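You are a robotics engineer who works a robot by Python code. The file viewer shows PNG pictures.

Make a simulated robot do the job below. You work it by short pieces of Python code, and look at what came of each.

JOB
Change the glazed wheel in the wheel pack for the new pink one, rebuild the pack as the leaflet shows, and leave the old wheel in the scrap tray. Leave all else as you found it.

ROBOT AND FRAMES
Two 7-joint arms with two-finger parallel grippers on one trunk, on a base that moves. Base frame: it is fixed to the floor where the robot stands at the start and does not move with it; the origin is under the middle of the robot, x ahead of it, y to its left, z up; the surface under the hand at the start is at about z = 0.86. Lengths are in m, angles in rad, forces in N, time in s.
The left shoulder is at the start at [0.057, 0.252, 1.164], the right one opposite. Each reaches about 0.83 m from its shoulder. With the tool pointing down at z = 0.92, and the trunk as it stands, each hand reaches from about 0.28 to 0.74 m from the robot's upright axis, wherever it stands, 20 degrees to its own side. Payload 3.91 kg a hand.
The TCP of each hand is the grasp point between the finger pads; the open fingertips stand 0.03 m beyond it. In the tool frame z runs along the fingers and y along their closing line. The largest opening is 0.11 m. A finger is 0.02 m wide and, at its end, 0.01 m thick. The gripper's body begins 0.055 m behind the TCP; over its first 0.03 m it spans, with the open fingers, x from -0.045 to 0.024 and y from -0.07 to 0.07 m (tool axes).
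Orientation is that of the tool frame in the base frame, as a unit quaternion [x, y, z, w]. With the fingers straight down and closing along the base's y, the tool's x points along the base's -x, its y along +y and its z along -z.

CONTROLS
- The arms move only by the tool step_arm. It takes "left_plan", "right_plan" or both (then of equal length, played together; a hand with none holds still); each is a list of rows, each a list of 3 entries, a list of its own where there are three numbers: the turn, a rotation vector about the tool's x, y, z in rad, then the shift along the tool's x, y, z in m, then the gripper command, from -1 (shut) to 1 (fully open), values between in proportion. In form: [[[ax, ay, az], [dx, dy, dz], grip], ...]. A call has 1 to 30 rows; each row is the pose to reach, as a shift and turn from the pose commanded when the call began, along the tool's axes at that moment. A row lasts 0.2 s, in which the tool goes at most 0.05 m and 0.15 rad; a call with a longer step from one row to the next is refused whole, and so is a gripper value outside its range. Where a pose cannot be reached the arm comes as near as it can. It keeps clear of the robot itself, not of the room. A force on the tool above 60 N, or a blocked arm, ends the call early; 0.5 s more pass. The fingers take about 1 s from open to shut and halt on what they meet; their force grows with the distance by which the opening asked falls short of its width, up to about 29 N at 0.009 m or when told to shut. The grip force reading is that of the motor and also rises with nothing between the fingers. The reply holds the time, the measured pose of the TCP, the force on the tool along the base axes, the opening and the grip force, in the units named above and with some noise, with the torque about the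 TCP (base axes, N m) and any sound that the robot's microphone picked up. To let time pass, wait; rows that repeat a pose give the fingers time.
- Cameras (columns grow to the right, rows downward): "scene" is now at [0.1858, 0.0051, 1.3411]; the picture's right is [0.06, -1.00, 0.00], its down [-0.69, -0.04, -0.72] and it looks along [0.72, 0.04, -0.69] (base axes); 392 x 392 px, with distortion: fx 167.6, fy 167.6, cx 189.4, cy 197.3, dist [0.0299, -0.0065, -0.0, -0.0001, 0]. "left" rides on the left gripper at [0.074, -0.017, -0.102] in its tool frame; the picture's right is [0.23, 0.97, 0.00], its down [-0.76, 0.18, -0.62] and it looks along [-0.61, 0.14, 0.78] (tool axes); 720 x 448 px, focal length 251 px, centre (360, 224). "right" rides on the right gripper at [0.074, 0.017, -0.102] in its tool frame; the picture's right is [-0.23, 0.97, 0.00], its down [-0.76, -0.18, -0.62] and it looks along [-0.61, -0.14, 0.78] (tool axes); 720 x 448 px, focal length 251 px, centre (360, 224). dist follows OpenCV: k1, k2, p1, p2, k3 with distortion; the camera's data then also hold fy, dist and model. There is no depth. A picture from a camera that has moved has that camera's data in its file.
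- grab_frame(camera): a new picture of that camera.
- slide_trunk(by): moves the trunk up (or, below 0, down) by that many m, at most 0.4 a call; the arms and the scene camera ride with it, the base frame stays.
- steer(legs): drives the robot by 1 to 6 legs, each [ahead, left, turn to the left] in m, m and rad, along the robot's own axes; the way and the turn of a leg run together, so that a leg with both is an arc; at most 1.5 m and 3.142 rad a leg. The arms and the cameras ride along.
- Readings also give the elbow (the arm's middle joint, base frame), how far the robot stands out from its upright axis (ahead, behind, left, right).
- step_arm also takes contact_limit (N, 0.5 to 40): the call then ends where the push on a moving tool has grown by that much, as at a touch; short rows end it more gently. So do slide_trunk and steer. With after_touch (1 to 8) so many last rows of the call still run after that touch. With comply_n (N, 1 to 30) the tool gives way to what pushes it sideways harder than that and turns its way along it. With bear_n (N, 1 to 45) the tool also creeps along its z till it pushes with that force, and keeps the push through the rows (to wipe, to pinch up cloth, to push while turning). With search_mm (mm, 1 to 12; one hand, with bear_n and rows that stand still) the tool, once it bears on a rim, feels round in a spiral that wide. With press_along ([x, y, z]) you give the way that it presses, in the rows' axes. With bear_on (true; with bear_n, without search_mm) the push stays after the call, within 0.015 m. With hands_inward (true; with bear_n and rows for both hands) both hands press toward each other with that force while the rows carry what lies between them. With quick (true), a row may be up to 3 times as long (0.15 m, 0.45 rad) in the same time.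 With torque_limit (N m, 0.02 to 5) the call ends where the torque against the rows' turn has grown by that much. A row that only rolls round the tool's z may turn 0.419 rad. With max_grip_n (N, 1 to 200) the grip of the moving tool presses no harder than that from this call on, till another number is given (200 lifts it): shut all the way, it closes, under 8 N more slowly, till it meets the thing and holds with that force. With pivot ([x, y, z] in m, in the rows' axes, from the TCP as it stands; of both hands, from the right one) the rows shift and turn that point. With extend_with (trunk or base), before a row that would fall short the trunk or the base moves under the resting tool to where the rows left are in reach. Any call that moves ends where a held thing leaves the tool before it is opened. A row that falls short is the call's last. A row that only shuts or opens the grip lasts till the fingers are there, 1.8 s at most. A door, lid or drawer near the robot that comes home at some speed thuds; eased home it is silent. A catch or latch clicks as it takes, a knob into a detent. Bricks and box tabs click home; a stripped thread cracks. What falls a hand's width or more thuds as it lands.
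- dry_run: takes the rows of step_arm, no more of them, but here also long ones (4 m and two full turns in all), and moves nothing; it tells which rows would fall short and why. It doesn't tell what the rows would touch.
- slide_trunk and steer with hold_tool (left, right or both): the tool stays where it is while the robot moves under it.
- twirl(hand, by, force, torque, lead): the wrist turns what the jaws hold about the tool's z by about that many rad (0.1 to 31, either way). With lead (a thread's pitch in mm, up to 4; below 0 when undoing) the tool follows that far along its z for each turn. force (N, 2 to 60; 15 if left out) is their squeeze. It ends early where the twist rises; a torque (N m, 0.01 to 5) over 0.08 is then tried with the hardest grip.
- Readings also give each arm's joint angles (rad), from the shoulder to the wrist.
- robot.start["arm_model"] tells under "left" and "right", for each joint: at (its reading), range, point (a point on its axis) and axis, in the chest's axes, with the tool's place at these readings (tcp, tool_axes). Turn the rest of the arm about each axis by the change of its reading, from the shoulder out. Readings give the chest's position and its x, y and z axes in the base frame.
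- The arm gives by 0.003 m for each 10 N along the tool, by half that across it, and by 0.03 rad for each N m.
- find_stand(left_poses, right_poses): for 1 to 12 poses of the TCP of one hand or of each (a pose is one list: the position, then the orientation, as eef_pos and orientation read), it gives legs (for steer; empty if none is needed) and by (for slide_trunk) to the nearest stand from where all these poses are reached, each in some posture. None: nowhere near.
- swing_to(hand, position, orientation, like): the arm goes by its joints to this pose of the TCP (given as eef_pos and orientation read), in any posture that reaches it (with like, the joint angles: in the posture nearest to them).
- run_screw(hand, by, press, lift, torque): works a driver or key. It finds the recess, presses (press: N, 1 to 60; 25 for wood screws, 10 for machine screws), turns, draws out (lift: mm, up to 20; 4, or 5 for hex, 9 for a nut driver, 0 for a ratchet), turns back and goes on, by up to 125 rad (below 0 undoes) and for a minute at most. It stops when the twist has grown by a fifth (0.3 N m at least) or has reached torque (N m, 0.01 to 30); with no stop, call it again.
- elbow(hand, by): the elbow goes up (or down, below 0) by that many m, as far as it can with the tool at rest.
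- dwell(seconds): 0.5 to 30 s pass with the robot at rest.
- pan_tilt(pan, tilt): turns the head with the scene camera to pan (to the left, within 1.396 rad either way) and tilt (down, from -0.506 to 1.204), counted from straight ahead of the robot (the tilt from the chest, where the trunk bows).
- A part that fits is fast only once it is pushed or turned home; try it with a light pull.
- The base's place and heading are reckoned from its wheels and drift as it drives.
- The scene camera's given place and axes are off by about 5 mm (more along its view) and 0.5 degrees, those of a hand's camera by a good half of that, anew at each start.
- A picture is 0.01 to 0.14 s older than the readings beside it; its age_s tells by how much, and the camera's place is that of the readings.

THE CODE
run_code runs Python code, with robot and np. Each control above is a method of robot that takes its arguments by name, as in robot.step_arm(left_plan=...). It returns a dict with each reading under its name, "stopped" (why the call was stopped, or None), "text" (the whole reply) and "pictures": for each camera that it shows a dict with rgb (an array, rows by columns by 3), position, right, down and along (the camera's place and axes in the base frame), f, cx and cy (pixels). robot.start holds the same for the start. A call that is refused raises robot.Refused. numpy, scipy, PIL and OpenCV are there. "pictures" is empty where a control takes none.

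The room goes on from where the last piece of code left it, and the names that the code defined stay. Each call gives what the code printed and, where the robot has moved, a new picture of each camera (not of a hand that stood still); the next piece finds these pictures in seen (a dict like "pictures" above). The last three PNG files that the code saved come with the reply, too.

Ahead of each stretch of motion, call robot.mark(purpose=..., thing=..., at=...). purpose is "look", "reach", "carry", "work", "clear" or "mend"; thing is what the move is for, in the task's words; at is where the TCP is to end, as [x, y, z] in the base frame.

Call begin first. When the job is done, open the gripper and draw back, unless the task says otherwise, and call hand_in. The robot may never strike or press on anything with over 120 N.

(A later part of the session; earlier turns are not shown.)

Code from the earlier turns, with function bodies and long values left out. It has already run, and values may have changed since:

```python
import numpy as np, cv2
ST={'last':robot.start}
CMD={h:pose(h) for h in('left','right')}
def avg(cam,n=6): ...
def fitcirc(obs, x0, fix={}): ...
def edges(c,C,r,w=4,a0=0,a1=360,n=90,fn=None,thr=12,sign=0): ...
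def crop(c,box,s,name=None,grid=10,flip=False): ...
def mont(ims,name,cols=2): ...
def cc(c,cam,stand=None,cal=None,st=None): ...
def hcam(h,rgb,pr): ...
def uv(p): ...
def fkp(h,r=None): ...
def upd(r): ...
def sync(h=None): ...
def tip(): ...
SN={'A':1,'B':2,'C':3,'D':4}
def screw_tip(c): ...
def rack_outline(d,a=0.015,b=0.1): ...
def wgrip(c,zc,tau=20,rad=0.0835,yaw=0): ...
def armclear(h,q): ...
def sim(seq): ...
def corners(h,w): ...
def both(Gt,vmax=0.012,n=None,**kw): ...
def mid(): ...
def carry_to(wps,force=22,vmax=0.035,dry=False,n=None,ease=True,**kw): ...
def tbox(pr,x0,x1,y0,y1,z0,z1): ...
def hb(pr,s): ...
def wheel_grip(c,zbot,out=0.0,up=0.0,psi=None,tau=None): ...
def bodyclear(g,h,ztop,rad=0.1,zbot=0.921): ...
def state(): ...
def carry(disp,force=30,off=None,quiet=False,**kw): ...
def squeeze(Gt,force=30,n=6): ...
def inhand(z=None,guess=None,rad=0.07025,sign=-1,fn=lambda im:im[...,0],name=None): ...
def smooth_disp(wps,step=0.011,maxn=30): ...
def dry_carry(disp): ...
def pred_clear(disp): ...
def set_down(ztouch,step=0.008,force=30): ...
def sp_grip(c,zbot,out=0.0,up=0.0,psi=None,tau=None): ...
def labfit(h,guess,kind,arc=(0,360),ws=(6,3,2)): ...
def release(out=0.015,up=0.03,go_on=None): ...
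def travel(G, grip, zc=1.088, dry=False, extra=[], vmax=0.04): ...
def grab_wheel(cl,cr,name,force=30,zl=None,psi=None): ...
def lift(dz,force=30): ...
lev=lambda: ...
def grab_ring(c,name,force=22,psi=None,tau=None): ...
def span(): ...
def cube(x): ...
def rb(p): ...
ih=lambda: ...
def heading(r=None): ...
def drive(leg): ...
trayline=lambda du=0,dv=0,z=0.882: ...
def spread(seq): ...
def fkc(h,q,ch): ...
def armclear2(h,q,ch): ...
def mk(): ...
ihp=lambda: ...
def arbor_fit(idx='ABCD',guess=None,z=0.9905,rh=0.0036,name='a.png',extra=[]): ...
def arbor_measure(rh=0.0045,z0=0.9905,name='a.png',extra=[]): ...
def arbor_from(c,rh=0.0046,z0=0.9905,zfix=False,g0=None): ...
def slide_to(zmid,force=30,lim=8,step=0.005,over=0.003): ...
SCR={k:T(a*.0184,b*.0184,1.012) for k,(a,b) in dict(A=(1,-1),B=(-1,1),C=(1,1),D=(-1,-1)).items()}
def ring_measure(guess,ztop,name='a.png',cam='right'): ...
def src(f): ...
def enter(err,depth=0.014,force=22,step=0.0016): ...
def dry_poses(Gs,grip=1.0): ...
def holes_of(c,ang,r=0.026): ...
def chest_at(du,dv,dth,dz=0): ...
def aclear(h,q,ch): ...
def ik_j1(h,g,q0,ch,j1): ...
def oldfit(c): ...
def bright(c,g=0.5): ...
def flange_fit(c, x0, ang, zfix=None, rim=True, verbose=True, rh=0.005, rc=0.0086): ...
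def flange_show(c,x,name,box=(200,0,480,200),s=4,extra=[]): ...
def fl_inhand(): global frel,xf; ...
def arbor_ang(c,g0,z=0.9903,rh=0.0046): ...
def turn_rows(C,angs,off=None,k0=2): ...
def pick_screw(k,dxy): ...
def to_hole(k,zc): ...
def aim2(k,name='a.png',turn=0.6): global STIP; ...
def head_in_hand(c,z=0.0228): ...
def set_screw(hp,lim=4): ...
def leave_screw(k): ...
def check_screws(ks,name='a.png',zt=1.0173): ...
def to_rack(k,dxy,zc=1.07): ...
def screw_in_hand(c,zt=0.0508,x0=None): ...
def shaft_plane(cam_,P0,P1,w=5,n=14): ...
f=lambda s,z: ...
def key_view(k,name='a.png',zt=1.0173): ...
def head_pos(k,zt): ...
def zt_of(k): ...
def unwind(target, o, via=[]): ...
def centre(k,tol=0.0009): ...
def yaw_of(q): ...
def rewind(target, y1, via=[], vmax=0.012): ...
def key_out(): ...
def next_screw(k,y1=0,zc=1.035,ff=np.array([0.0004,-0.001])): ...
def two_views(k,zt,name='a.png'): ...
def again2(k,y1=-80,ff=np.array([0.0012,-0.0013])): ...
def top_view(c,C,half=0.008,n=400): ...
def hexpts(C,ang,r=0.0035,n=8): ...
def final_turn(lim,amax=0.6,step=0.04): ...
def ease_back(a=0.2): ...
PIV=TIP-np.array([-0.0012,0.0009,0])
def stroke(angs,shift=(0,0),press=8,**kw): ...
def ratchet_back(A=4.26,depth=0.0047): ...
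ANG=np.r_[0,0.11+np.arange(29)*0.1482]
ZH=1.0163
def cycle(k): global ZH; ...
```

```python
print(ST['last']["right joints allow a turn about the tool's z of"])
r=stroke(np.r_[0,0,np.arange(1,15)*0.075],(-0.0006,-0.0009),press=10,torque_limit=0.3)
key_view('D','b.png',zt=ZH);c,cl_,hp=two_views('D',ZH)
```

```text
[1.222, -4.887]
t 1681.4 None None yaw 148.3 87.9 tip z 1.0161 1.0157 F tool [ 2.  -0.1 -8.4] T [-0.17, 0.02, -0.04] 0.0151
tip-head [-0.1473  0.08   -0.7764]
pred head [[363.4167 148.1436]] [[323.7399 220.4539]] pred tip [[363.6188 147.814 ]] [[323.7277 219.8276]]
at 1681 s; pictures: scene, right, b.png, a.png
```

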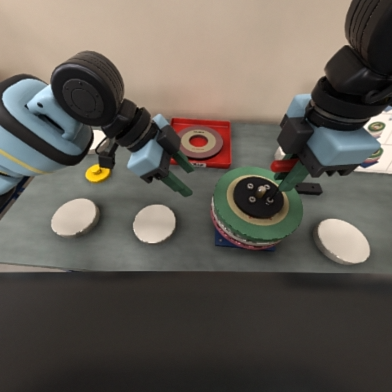

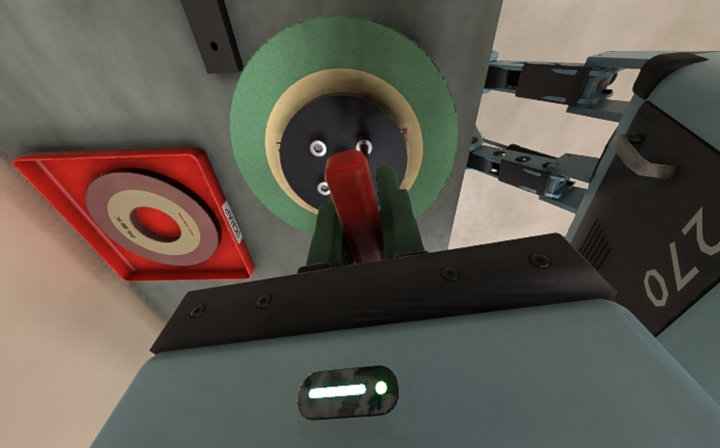

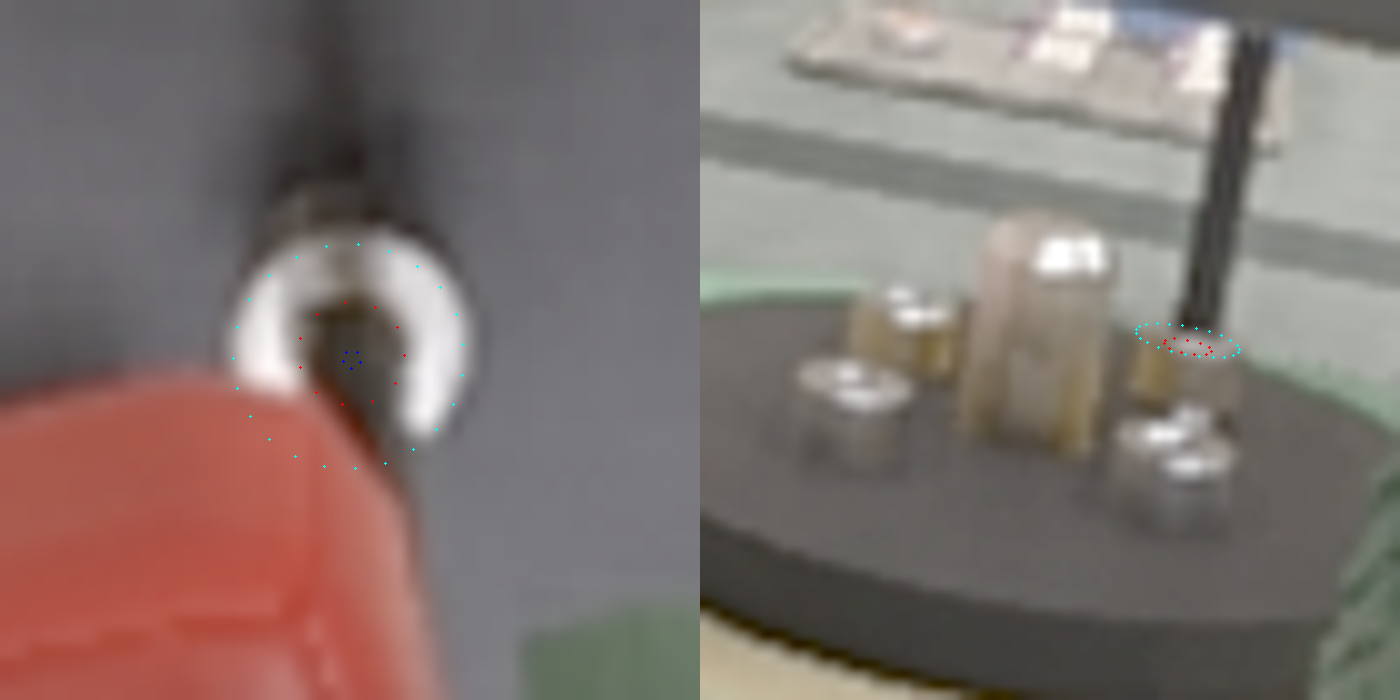

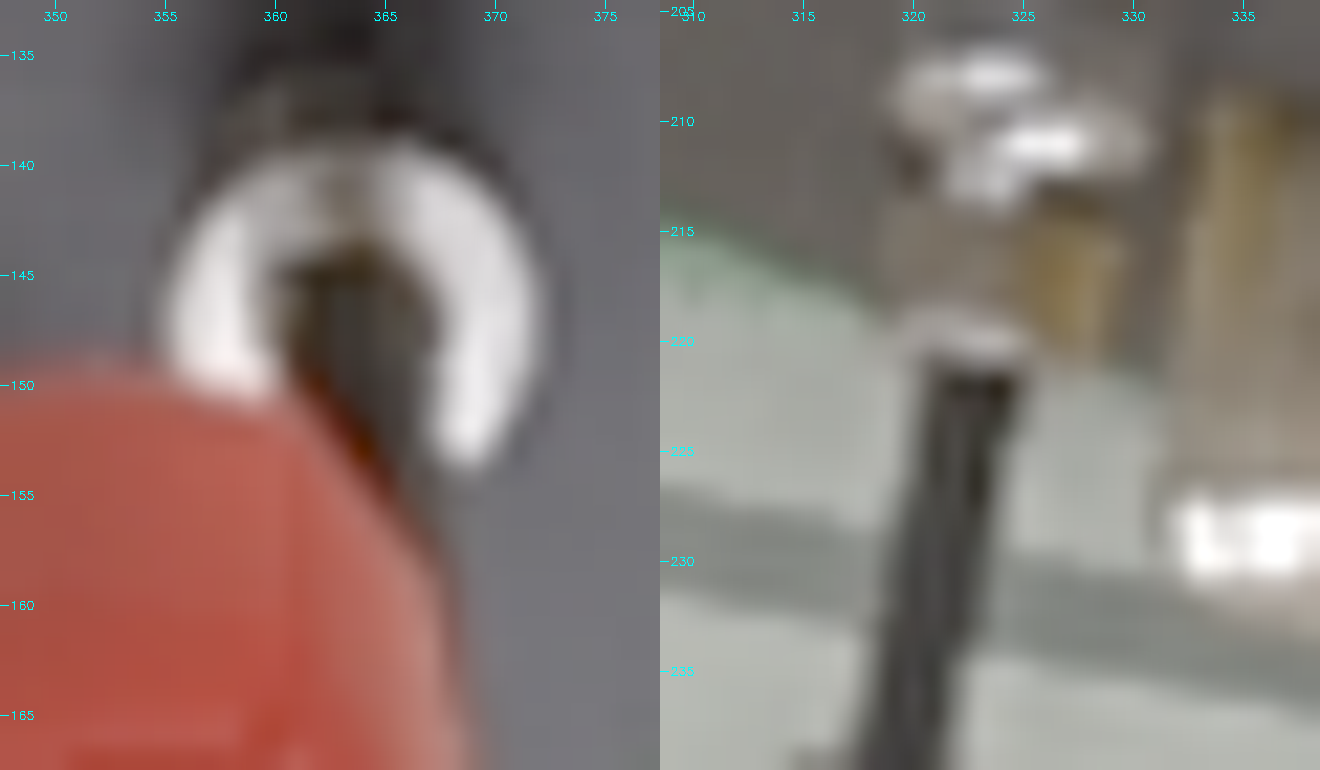

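```python
r=ratchet_back(5.06,depth=0.0015)
key_view('D','b.png',zt=ZH);c,cl_,hp=two_views('D',ZH);p,q=fkp('right');print(q.inv().apply(tip()-hp)*1000)
```

```text
back None yaw 17.9 tip z 1.0163 F [0.1, -0.4, -0.5]
tip-head [0.1851 1.5744 0.6257]
pred head [[361.6484 147.1259]] [[322.7809 219.9008]] pred tip [[363.6188 147.814 ]] [[322.6285 220.0181]]
[-0.6631  1.441  -0.623 ]
at 1685 s; pictures: scene, right, b.png, a.png
```

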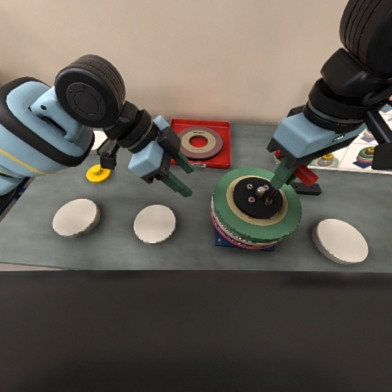

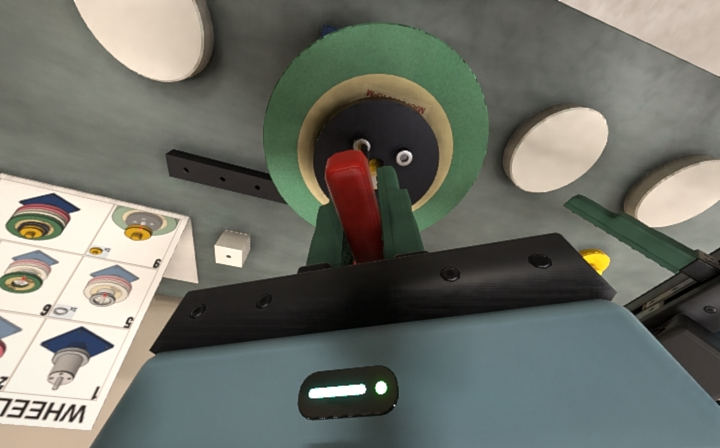

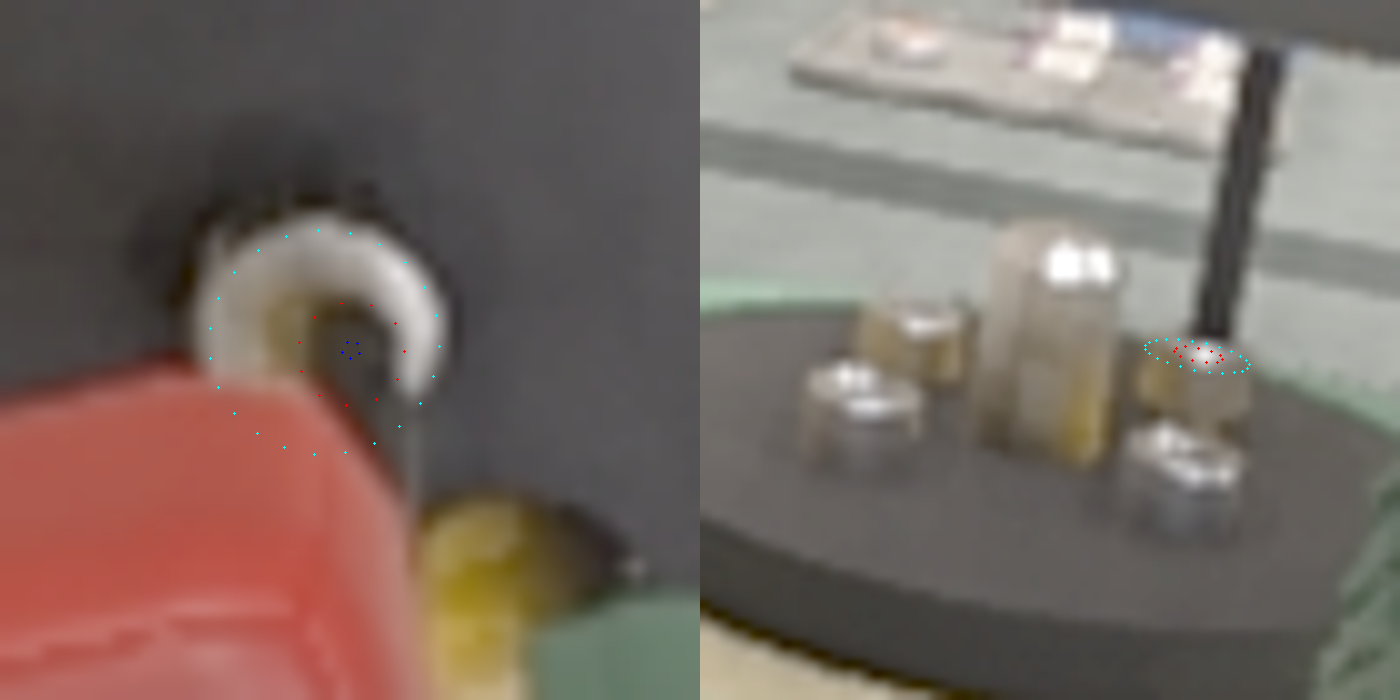

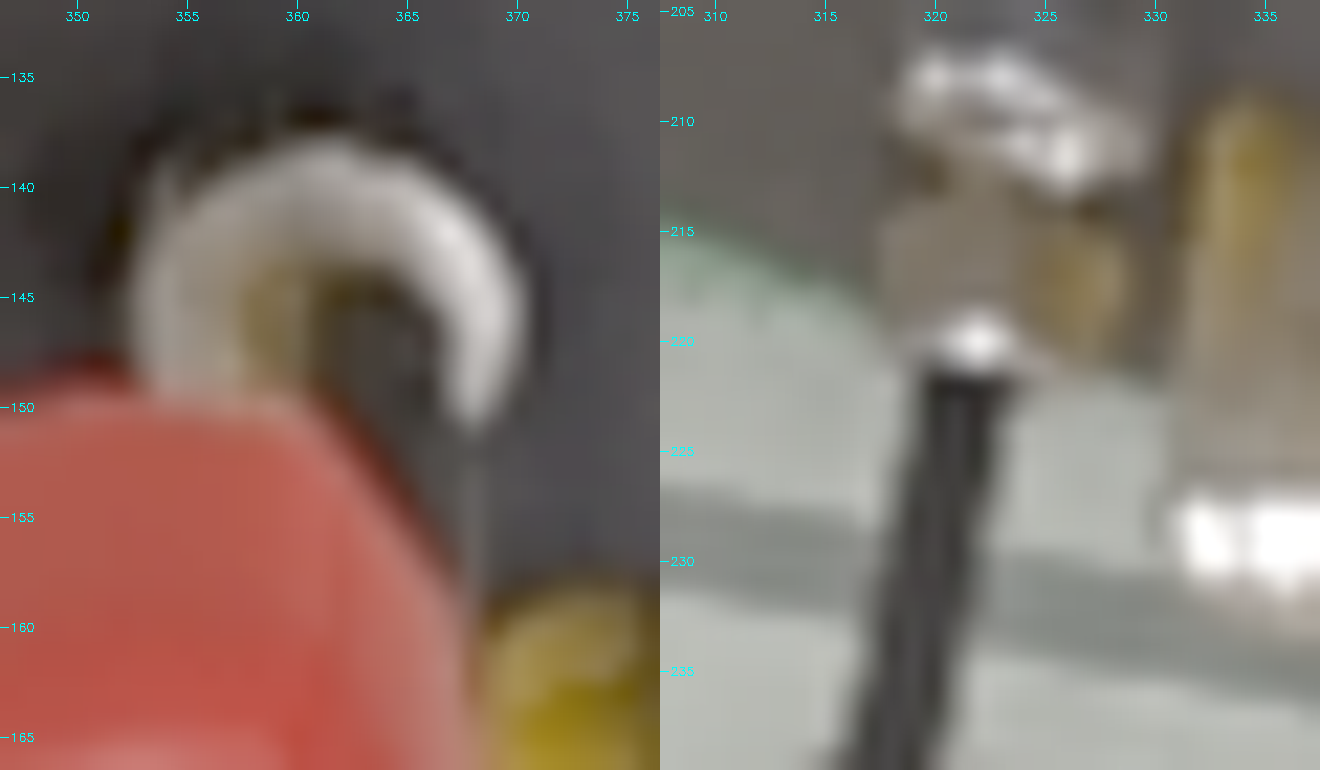

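```python
def tool_shift(dx,dy,dz=0.0):
    r=upd(robot.step_arm(right_plan=[[[0.0,0.0,0.0],[float(dx),float(dy),float(dz)],-1.0]]));sync();return r
def head_px(c,guess):
    # centre of the head's rim, from its free far half
    x=np.r_[guess,0.0066];az=yaw_of(fkp('right')[1])+180
    for w in(3,2):
        P_=edges(c,x[:3],x[3],w,az-105,az+80,30,fn=lambda im:np.minimum(im.mean(2),110),sign=-1,thr=8);x,e=fitcirc([(c,P_)],x,{2:x[2]})
    return x,e
def key_err(k,zt):
    c=cc(hcam('right',avg('right',8)['rgb'],fkp('right')),'right');hp=head_pos(k,zt);x,e=head_px(c,hp);p,q=fkp('right')
    a=q.inv().apply(tip()-hp);b=q.inv().apply(tip()-x[:3]);print('  e model',(a*1000).round(1),'e rim',(b*1000).round(1),round(x[3]*1000,1),round(e,2));return a,b
ZH=1.016
r=tool_shift(0.0008,-0.0016,-0.0008);a,b=key_err('D',ZH);c,cl_,hp=two_views('D',ZH)
```

```text
e model [ 0.3 -0.3 -1.1] e rim [-0.3 -0.  -1.1] 6.9 0.17
pred head [[364.0008 147.511 ]] [[322.8362 220.5026]] pred tip [[363.6188 147.814 ]] [[322.5891 221.3981]]
at 1686 s; pictures: scene, a.png
```

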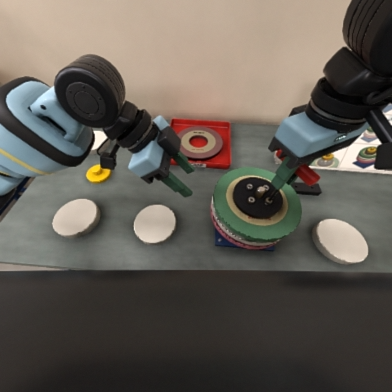

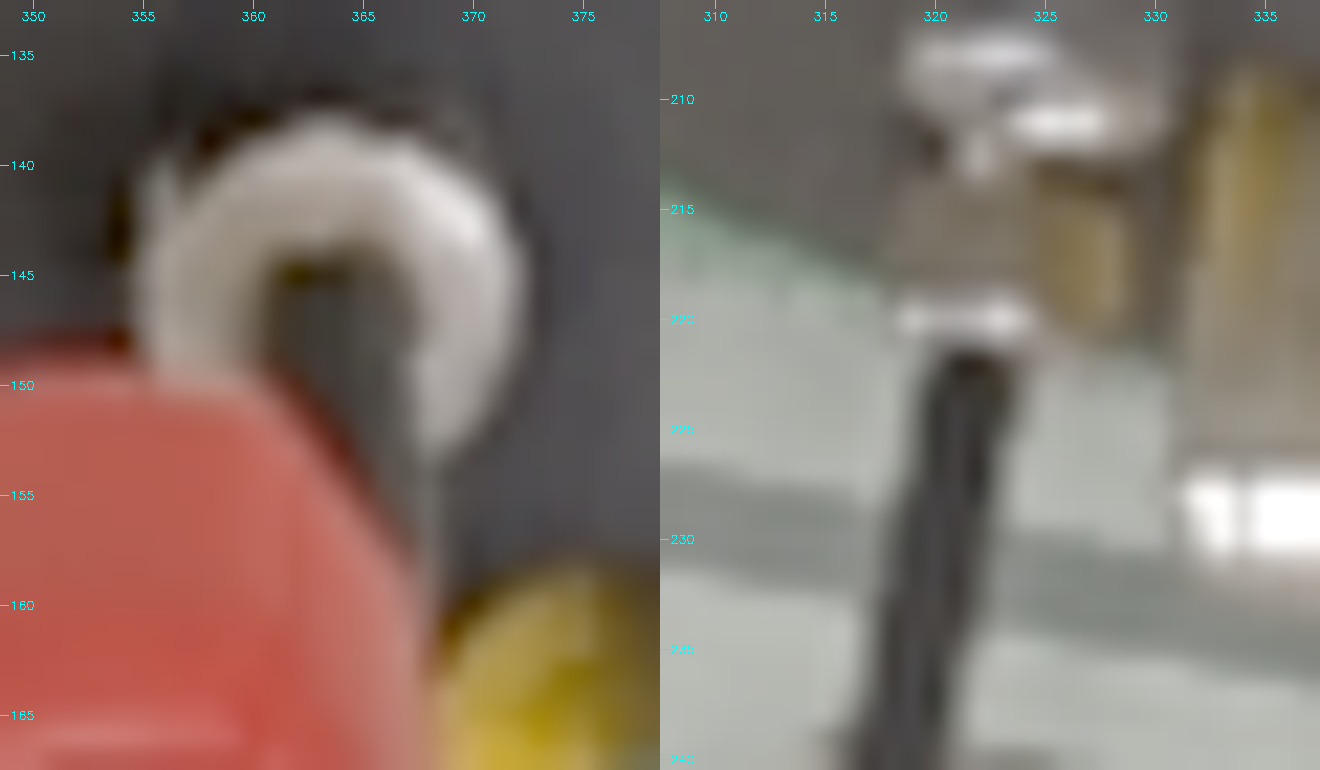

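```python
def engage(k,amax=1.1,n=14,press=8):
    r=stroke(np.r_[0,0,np.arange(1,n+1)*amax/n],press=press,torque_limit=0.3);dep=head_pos(k,ZH)[2]-tip()[2];print('  depth',round(dep*1000,1));return r,dep
r,dep=engage('D')
if dep>0.003:
    room=r["right joints allow a turn about the tool's z of"][0];print(room)
    A2=min(4.14,room-0.15);r=stroke(np.linspace(0,A2,30)[1:],torque_limit=0.3);ZH-=0.001
key_view('D','b.png',zt=ZH);c,cl_,hp=two_views('D',ZH)
```

```text
t 1689.2 None None yaw 17.8 -45.0 tip z 1.0176 1.0154 F tool [ 1.  -1.9 -7.7] T [-0.17, 0.2, 0.03] 0.0151
  depth 1.0
tip-head [ 0.5373 -0.4724 -1.0396]
pred head [[363.3673 147.478 ]] [[323.4556 220.1192]] pred tip [[363.6188 147.814 ]] [[324.0866 219.5038]]
at 1689 s; pictures: scene, right, b.png, a.png
```

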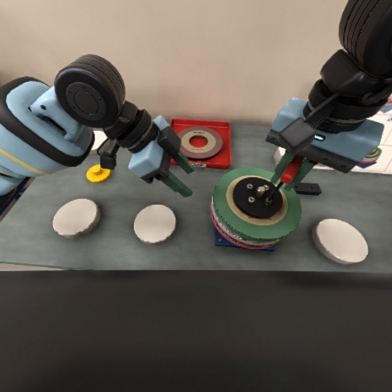

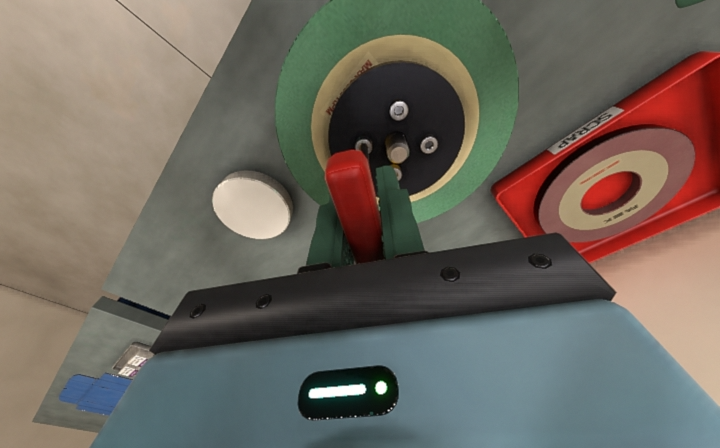

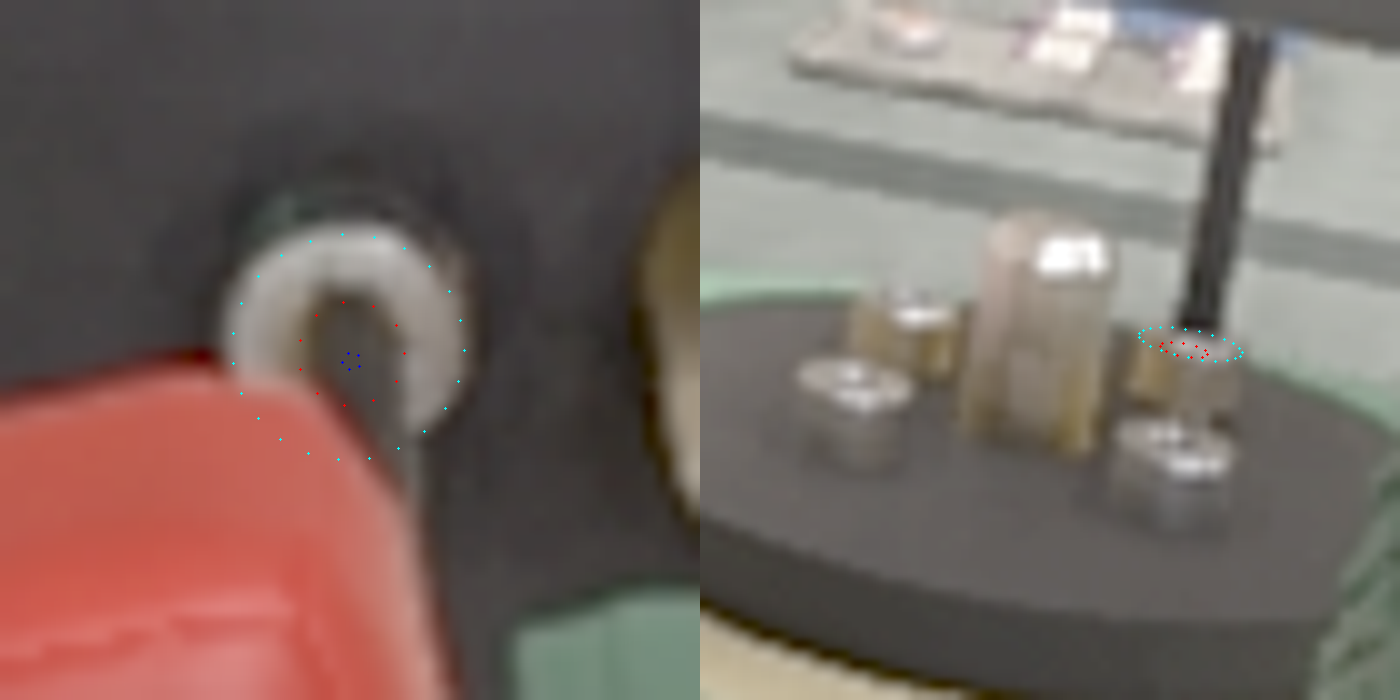

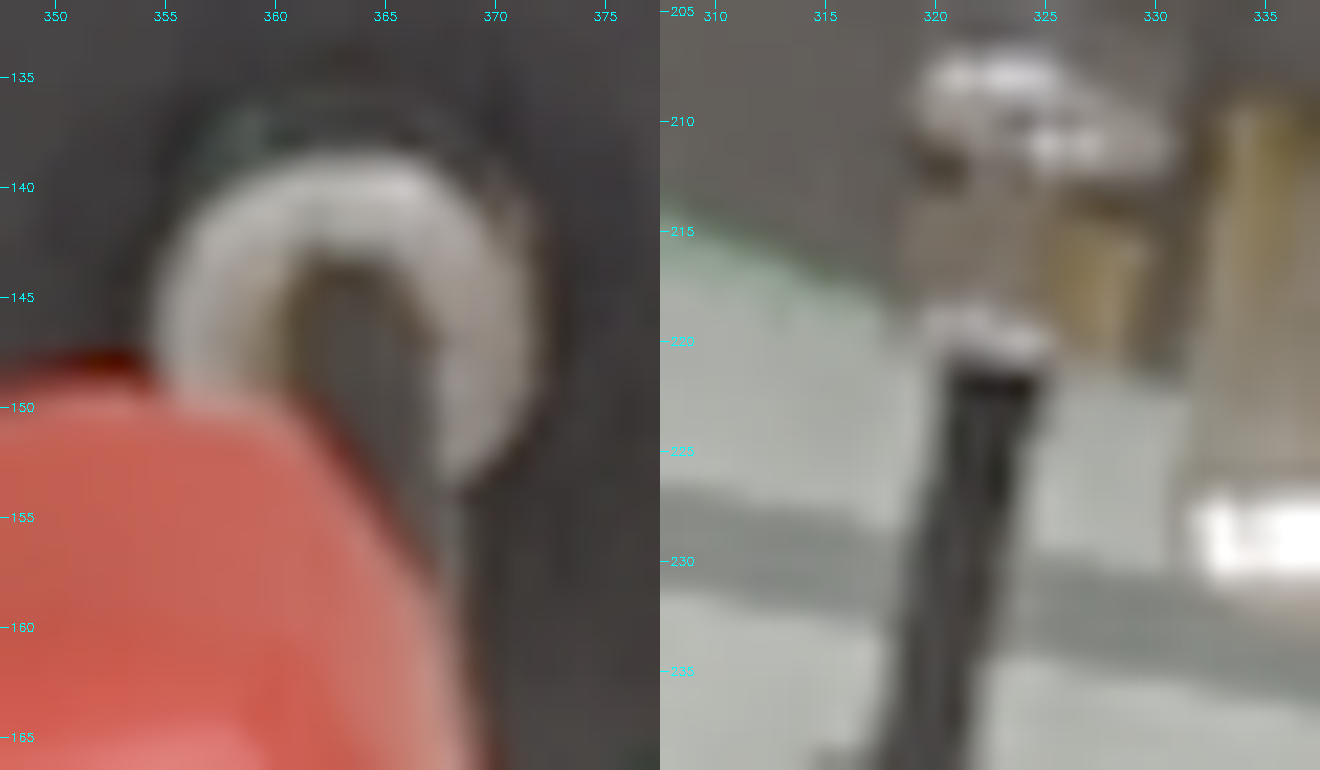

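```python
LH=[avg('left',16)['rgb']]
room=ST['last']["right joints allow a turn about the tool's z of"][0];print(room)
p,q=fkp('right');F=q.inv().apply(ST['last']['right_force'])
A2=min(4.14,room-0.15);r=stroke(np.linspace(0,A2,30)[1:],(0.0003,-0.0006),torque_limit=0.3)
LH.append(avg('left',16)['rgb'])
mont([crop(bright(dict(rgb=im)),(312,203,338,229),20,grid=5) for im in LH],'a.png')
print(head_pos('D',1.0173)[2]-tip()[2])
```

```text
4.189
t 1695.5 None None yaw -45.0 83.4 tip z 1.0154 1.0106 F tool [-2.  -0.9 -6.3] T [0.15, -0.07, 0.04] 0.0151
0.006954968224058833
at 1696 s; pictures: scene, right, a.png
```

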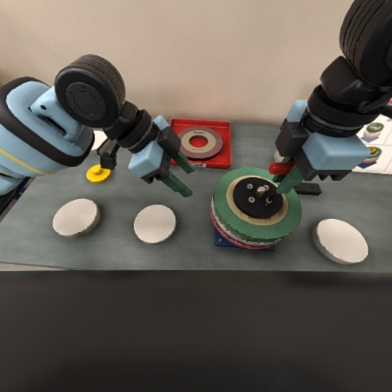

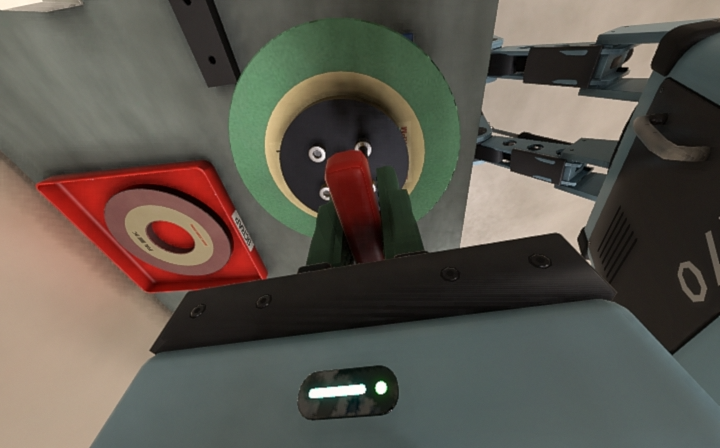

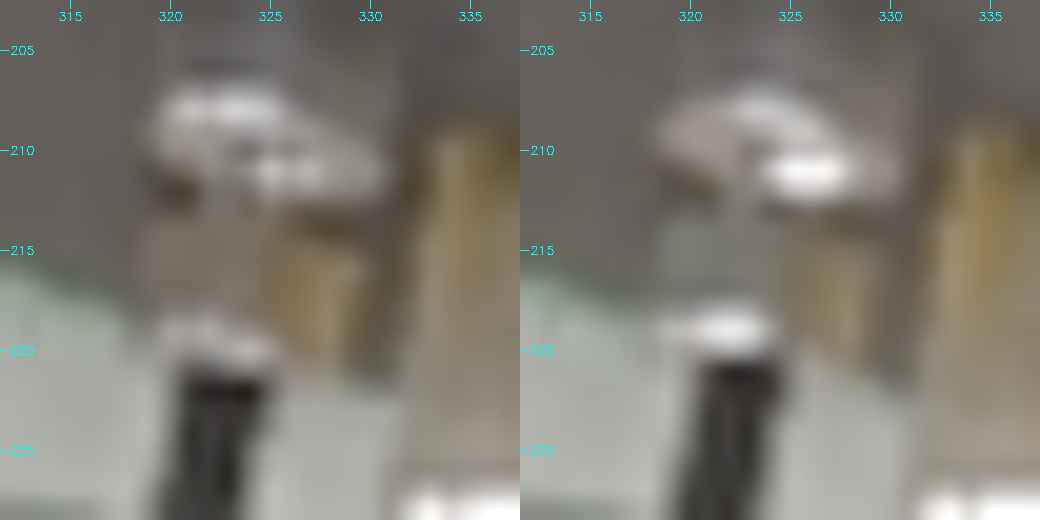

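```python
ZH=1.0149
def centre_air(k,tol=0.00045):
    for j in range(2):
        a,b=key_err(k,ZH);e=(a+b)/2 if np.linalg.norm((a-b)[:2])<0.0012 else a
        if np.linalg.norm(e[:2])<tol: break
        tool_shift(-e[0],-e[1],min(0,-e[2]-0.001))
def cycle2(k,A=5.236+0.05):
    global ZH
    ratchet_back(A,depth=0.005);centre_air(k)
    r=stroke(np.r_[0,0,0,0.04,0.1,0.2,0.3+np.arange(6)*0.148],torque_limit=0.3);dep=head_pos(k,ZH)[2]-tip()[2];print('  depth',round(dep*1000,1))
    if not r['stopped']:
        room=r["right joints allow a turn about the tool's z of"][0];A2=min(4.25,room-0.12);r=stroke(np.linspace(0,A2,30)[1:],torque_limit=0.3)
    ZH=max(1.012,ZH-0.001);dep=head_pos(k,ZH)[2]-tip()[2];print('  depth',round(dep*1000,1));return r,dep
r,dep=cycle2('D')
```

```text
back None yaw 26.1 tip z 1.016 F [-0.2, 0.1, 0.0]
  e model [ 0.6  0.2 -0.3] e rim [ 0.2  0.3 -0.3] 6.9 0.07
  e model [ 0.3 -0.1 -1.1] e rim [ 0.1  0.  -1.1] 7.0 0.13
t 1702.7 None None yaw 26.2 -32.9 tip z 1.0159 1.0099 F tool [ 0.3 -0.5 -6.7] T [-0.09, 0.01, 0.0] 0.0151
  depth 4.8
t 1708.9 None None yaw -32.9 83.7 tip z 1.0099 1.0092 F tool [-1.  -0.2 -7.1] T [-0.02, -0.01, 0.0] 0.0151
  depth 4.8
at 1709 s; pictures: scene
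```

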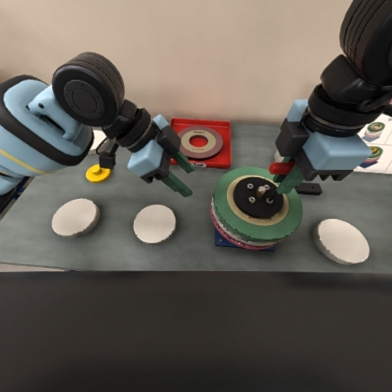

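```python
for i in range(3):
    r,dep=cycle2('D')
    if r['stopped'] or dep<0.003: break
key_view('D','b.png',zt=ZH)
```

```text
back None yaw 26.5 tip z 1.0137 F [-0.7, 0.8, 3.4]
  e model [ 1.   0.3 -0.3] e rim [ 0.6  0.3 -0.3] 6.9 0.05
  e model [ 0.  -0.3  0.2] e rim [-0.5 -0.2  0.2] 6.9 0.1
t 1715.9 None None yaw 26.3 -33.1 tip z 1.0137 1.0087 F tool [ 2.  -1.7 -8.5] T [-0.05, 0.13, -0.01] 0.0151
  depth 4.9
t 1722.1 None None yaw -33.1 84.3 tip z 1.0087 1.0081 F tool [-2.8 -0.7 -7.8] T [-0.01, 0.05, 0.22] 0.0151
  depth 4.8
  back None yaw 26.6 tip z 1.0139 F [-0.2, -0.3, -0.9]
  e model [-0.7  0.4 -1.1] e rim [-0.9  0.6 -1.1] 7.0 0.08
  e model [-0.3  0.1 -0.7] e rim [-0.6  0.2 -0.7] 6.9 0.06
t 1729.3 stopped in row 8 (right hand): the torque grew by the amount asked; the commanded pose is now the measured one None yaw 26.5 9.3 tip z 1.0131 1.0078 F tool [ 0.8  0.2 -0.2] T [0.01, -0.02, 0.03] 0.0151
  depth 4.7
  depth 3.8
tip-head [ 0.1348 -0.2949 -3.8243]
at 1729 s; pictures: scene, right, b.png
```

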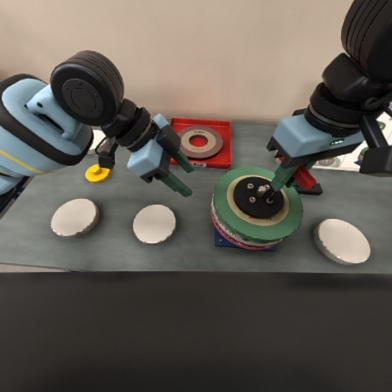

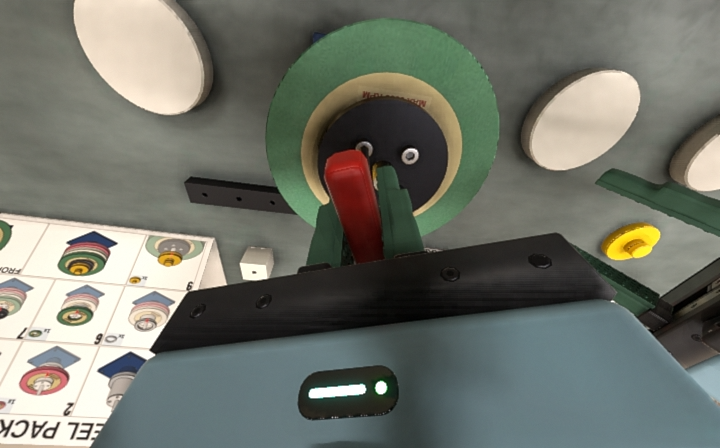

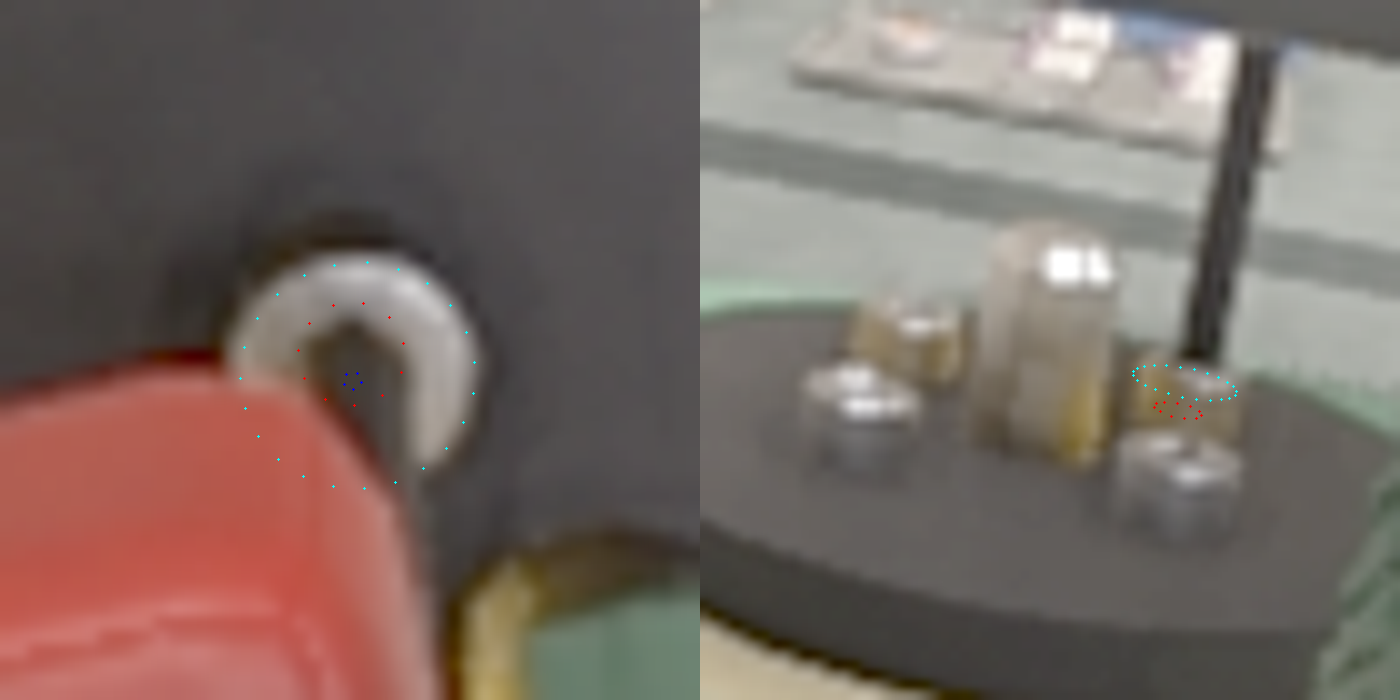

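```python
def final_turn(lim,amax=0.6,step=0.04):
    y0=yaw_of(fkp('right')[1]);rows=[[[0.0,0.0,float(a)],[0.0,0.0,0.0003],-1.0] for a in np.arange(step,amax+1e-6,step)]
    r=upd(robot.step_arm(right_plan=rows,torque_limit=lim,pivot=[float(x) for x in PIV]));sync()
    print(r['stopped'],r.get('heard'),'turned deg',round(y0-yaw_of(fkp('right')[1]),1),'T',r['right_torque'],'F',r['right_force'],'open',r['right_opening'],r['right_finger_force']);return r
r=final_turn(0.8,amax=0.92,step=0.04)
```

```text
None None turned deg 51.8 T [0.0, -0.01, 0.69] F [-2.3, 2.0, 0.1] open 0.0152 29.2
at 1735 s; pictures: scene, right
```

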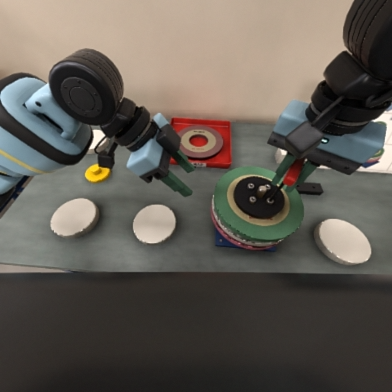

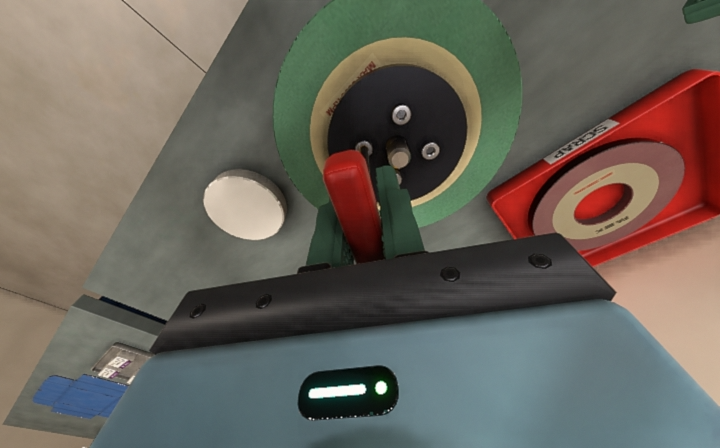

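```python
r=final_turn(0.14,amax=0.28,step=0.04)
tz=r['right_torque'][2];r=ease_back(0.1+0.09*(r['right_opening']>0.0158))
if abs(r['right_torque'][2])>0.15: r=ease_back(0.06*np.sign(r['right_torque'][2]))
print(yaw_of(fkp('right')[1]))
robot.mark(purpose='clear',thing='screw 4 of the flange',at=list(fkp('right')[0]+[0,0,0.01]))
key_out()
def hop(k,y1,zc=1.021,h=0.002,ff=np.array([0.0008,-0.0010]),over_stud=False):
    t0=tip();tg=np.r_[SCR[k][:2]+ff,1.012+h];f=lambda s,z:np.r_[t0[:2]+(tg[:2]-t0[:2])*s,z]
    robot.mark(purpose='reach',thing='screw %d of the flange'%SN[k],at=list(tg+[0,0,0.089]))
    r=rewind(tg,y1,via=[f(0.05,zc-0.003),f(0.5,zc+0.002),f(0.95,zc-0.003)],vmax=0.012)
    robot.mark(purpose='work',thing='screw %d of the flange'%SN[k],at=list(tg+[0,0,0.083]))
ZH=1.012;hop('A',-11+5,h=0.003);centre_air('A');c,cl_,hp=two_views('A',1.012)
```

```text
None None turned deg 16.0 T [-0.02, -0.04, 0.81] F [-3.5, 0.5, -0.1] open 0.0156 29.8
eased [0.01, 0.17, 0.0] 0.0154 [-1.1, 0.3, 3.0]
-54.52867365867797
out None [-0.7, 0.3, -0.6] 0.0154
rewound 48 7 None [2.152, 0.77, -1.36, 2.07, -1.297, 1.796, -1.824] [0.3, -0.3, -1.5]
  e model [ 0.3  0.8 -3.3] e rim [ 0.4  1.  -3.3] 6.8 0.11
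  e model [ 0.2 -0.2 -3.1] e rim [ 0.3  0.1 -3.1] 6.7 0.16
pred head [[363.8728 146.5485]] [[352.5363 223.3048]] pred tip [[363.6188 147.814 ]] [[351.9857 225.6484]]
at 1742 s; pictures: scene, right, a.png
```

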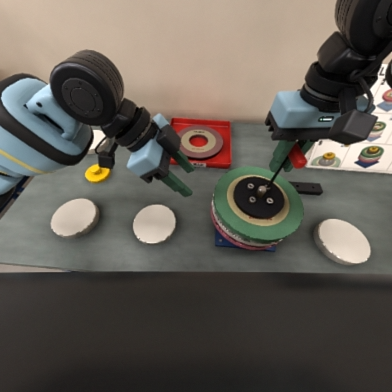

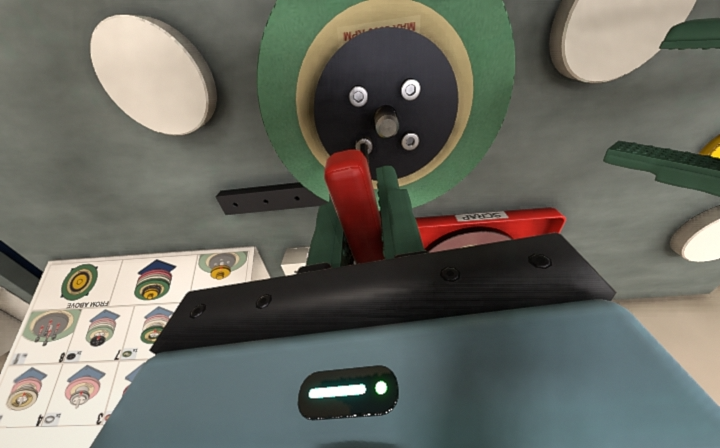

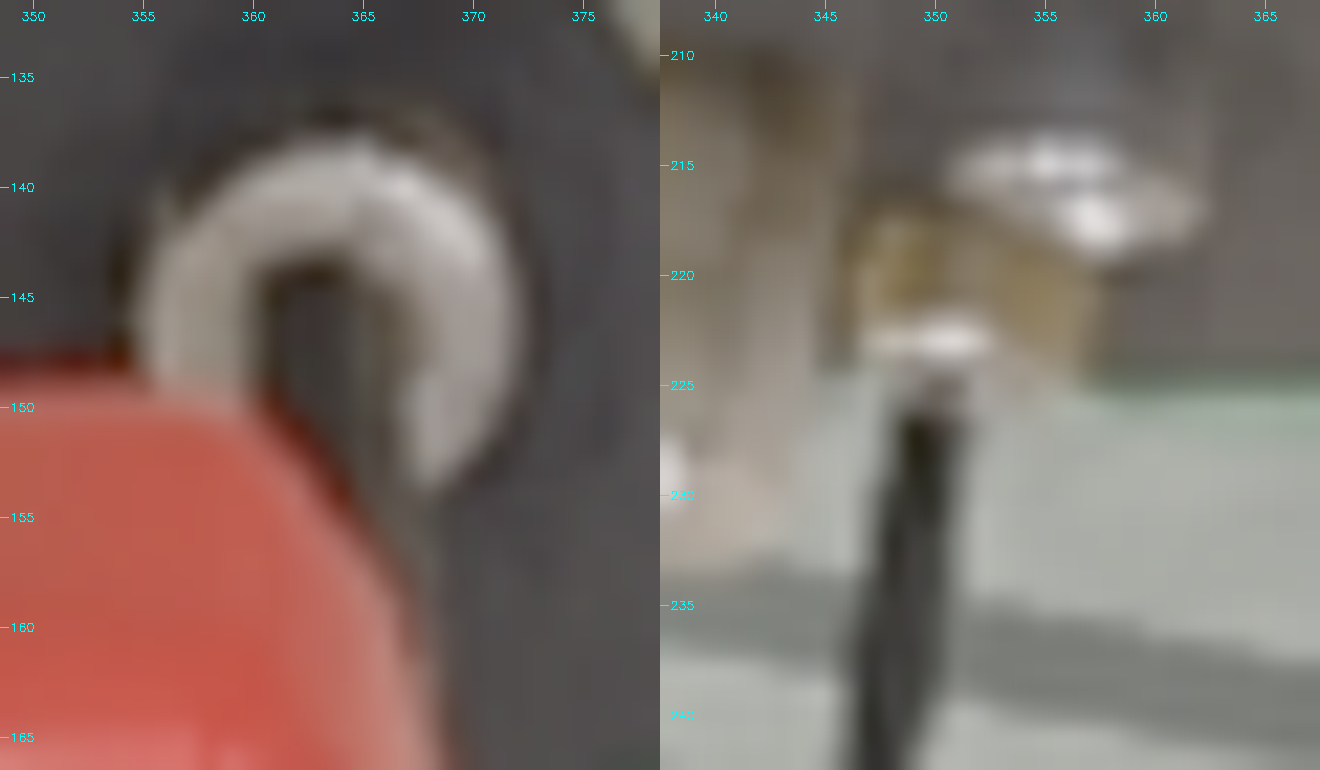

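```python
TIP=np.array([0.0001,-0.0005,0.0896]);PIV=TIP-np.array([-0.0012,0.0009,0])
def retighten(k):
    r=stroke(np.r_[0,0,0,0,np.arange(1,25)*0.05],(0,0.0002),torque_limit=0.25);dep=head_pos(k,1.012)[2]-tip()[2];print('  depth',round(dep*1000,1))
    if r['stopped'] and dep>0.003:
        r=final_turn(0.8,amax=0.28,step=0.04)
    return r,dep
r,dep=retighten('A')
```

```text
t 1747.5 None None yaw -5.7 -74.3 tip z 1.0152 1.0117 F tool [-0.8 -0.3 -6.1] T [0.05, 0.06, 0.0] 0.0154
  depth 0.1
at 1748 s; pictures: scene, right
```

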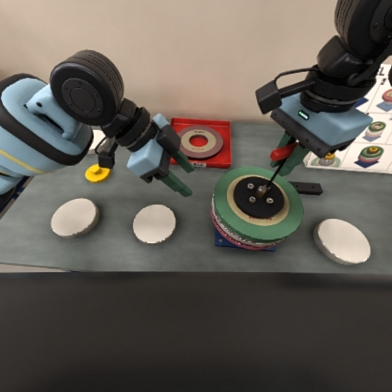

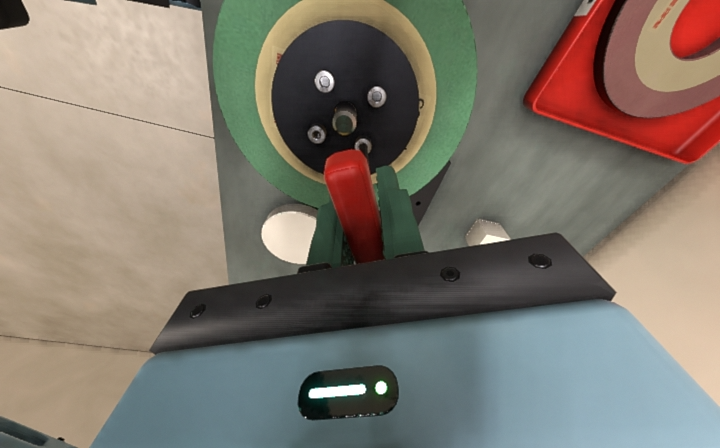

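```python
a,b=key_err('A',1.012);c,cl_,hp=two_views('A',1.012)
print(ST['last']["right joints allow a turn about the tool's z of"])
```

```text
e model [-1.3  0.1  0.1] e rim [-1.1  0.3  0.1] 6.6 0.06
pred head [[362.6735 146.1472]] [[352.4141 223.6705]] pred tip [[363.1923 147.6588]] [[352.8408 223.9024]]
[3.665, -2.269]
at 1748 s; pictures: a.png
```

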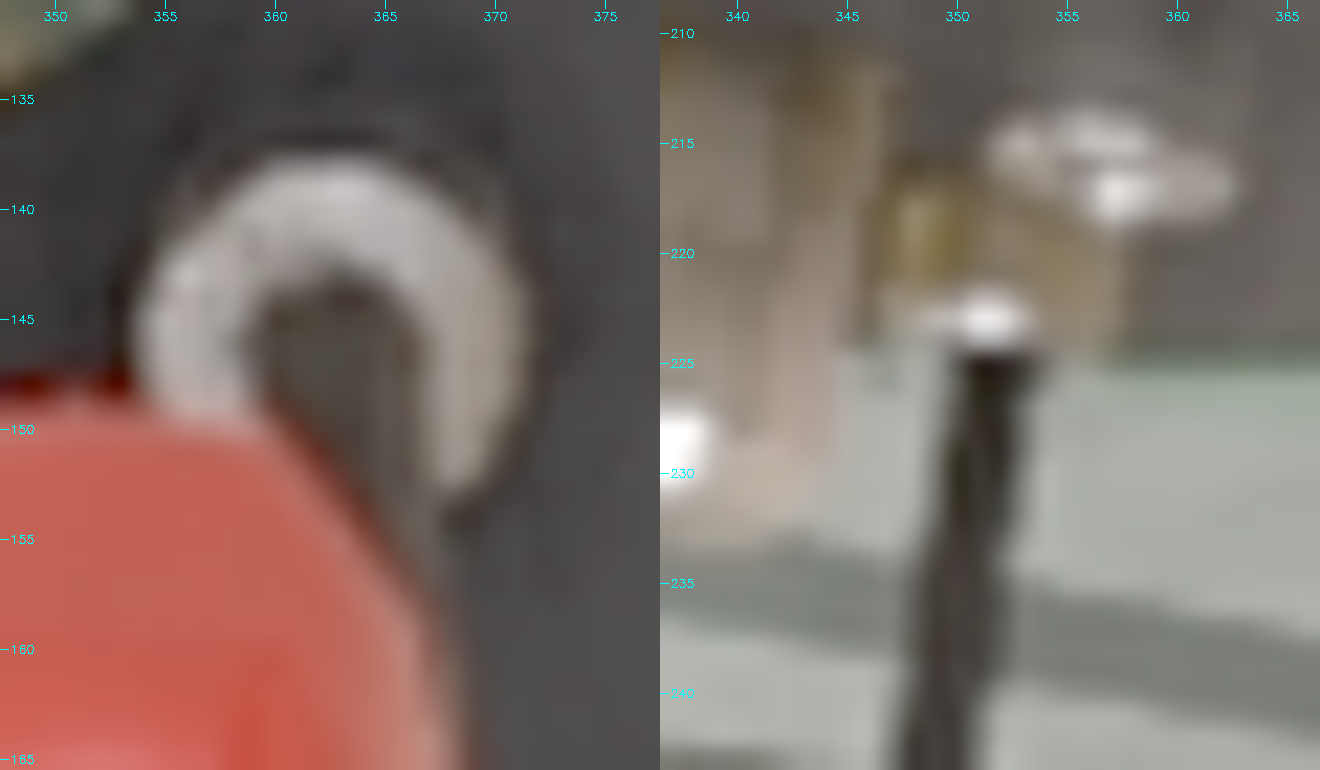

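```python
PIV=TIP+np.array([0.0006,0.0,0])
robot.mark(purpose='mend',thing='screw 1 of the flange',at=list(np.r_[SCR['A'][:2],1.097]))
r=upd(robot.step_arm(right_plan=[[[0.0,0.0,-0.06],[0.0006,0.0,-0.003],-1.0],[[0.0,0.0,-0.14],[0.0014,-0.0002,-0.003],-1.0]]));sync()
centre_air('A',0.0004)
r=stroke(np.r_[0,0,0,np.arange(1,16)*0.035],torque_limit=0.25);dep=head_pos('A',1.012)[2]-tip()[2];print('  depth',round(dep*1000,1))
if dep<0.003: a,b=key_err('A',1.012);c,cl_,hp=two_views('A',1.012)
```

```text
e model [-0.8  0.1 -0.3] e rim [-0.8  0.3 -0.3] 6.6 0.14
  e model [-0.8  0.1 -0.3] e rim [-0.8  0.2 -0.3] 6.6 0.13
t 1753.3 None None yaw -66.4 -96.2 tip z 1.013 1.0131 F tool [-1.  -1.3 -8.7] T [-0.01, 0.06, -0.01] 0.0154
  depth -0.8
  e model [ 2.1 -0.9 -0.8] e rim [ 2.3 -0.7 -0.8] 6.8 0.26
pred head [[364.871  149.5509]] [[351.4522 223.0192]] pred tip [[363.1923 147.6588]] [[350.7505 223.026 ]]
at 1753 s; pictures: scene, right, a.png
```

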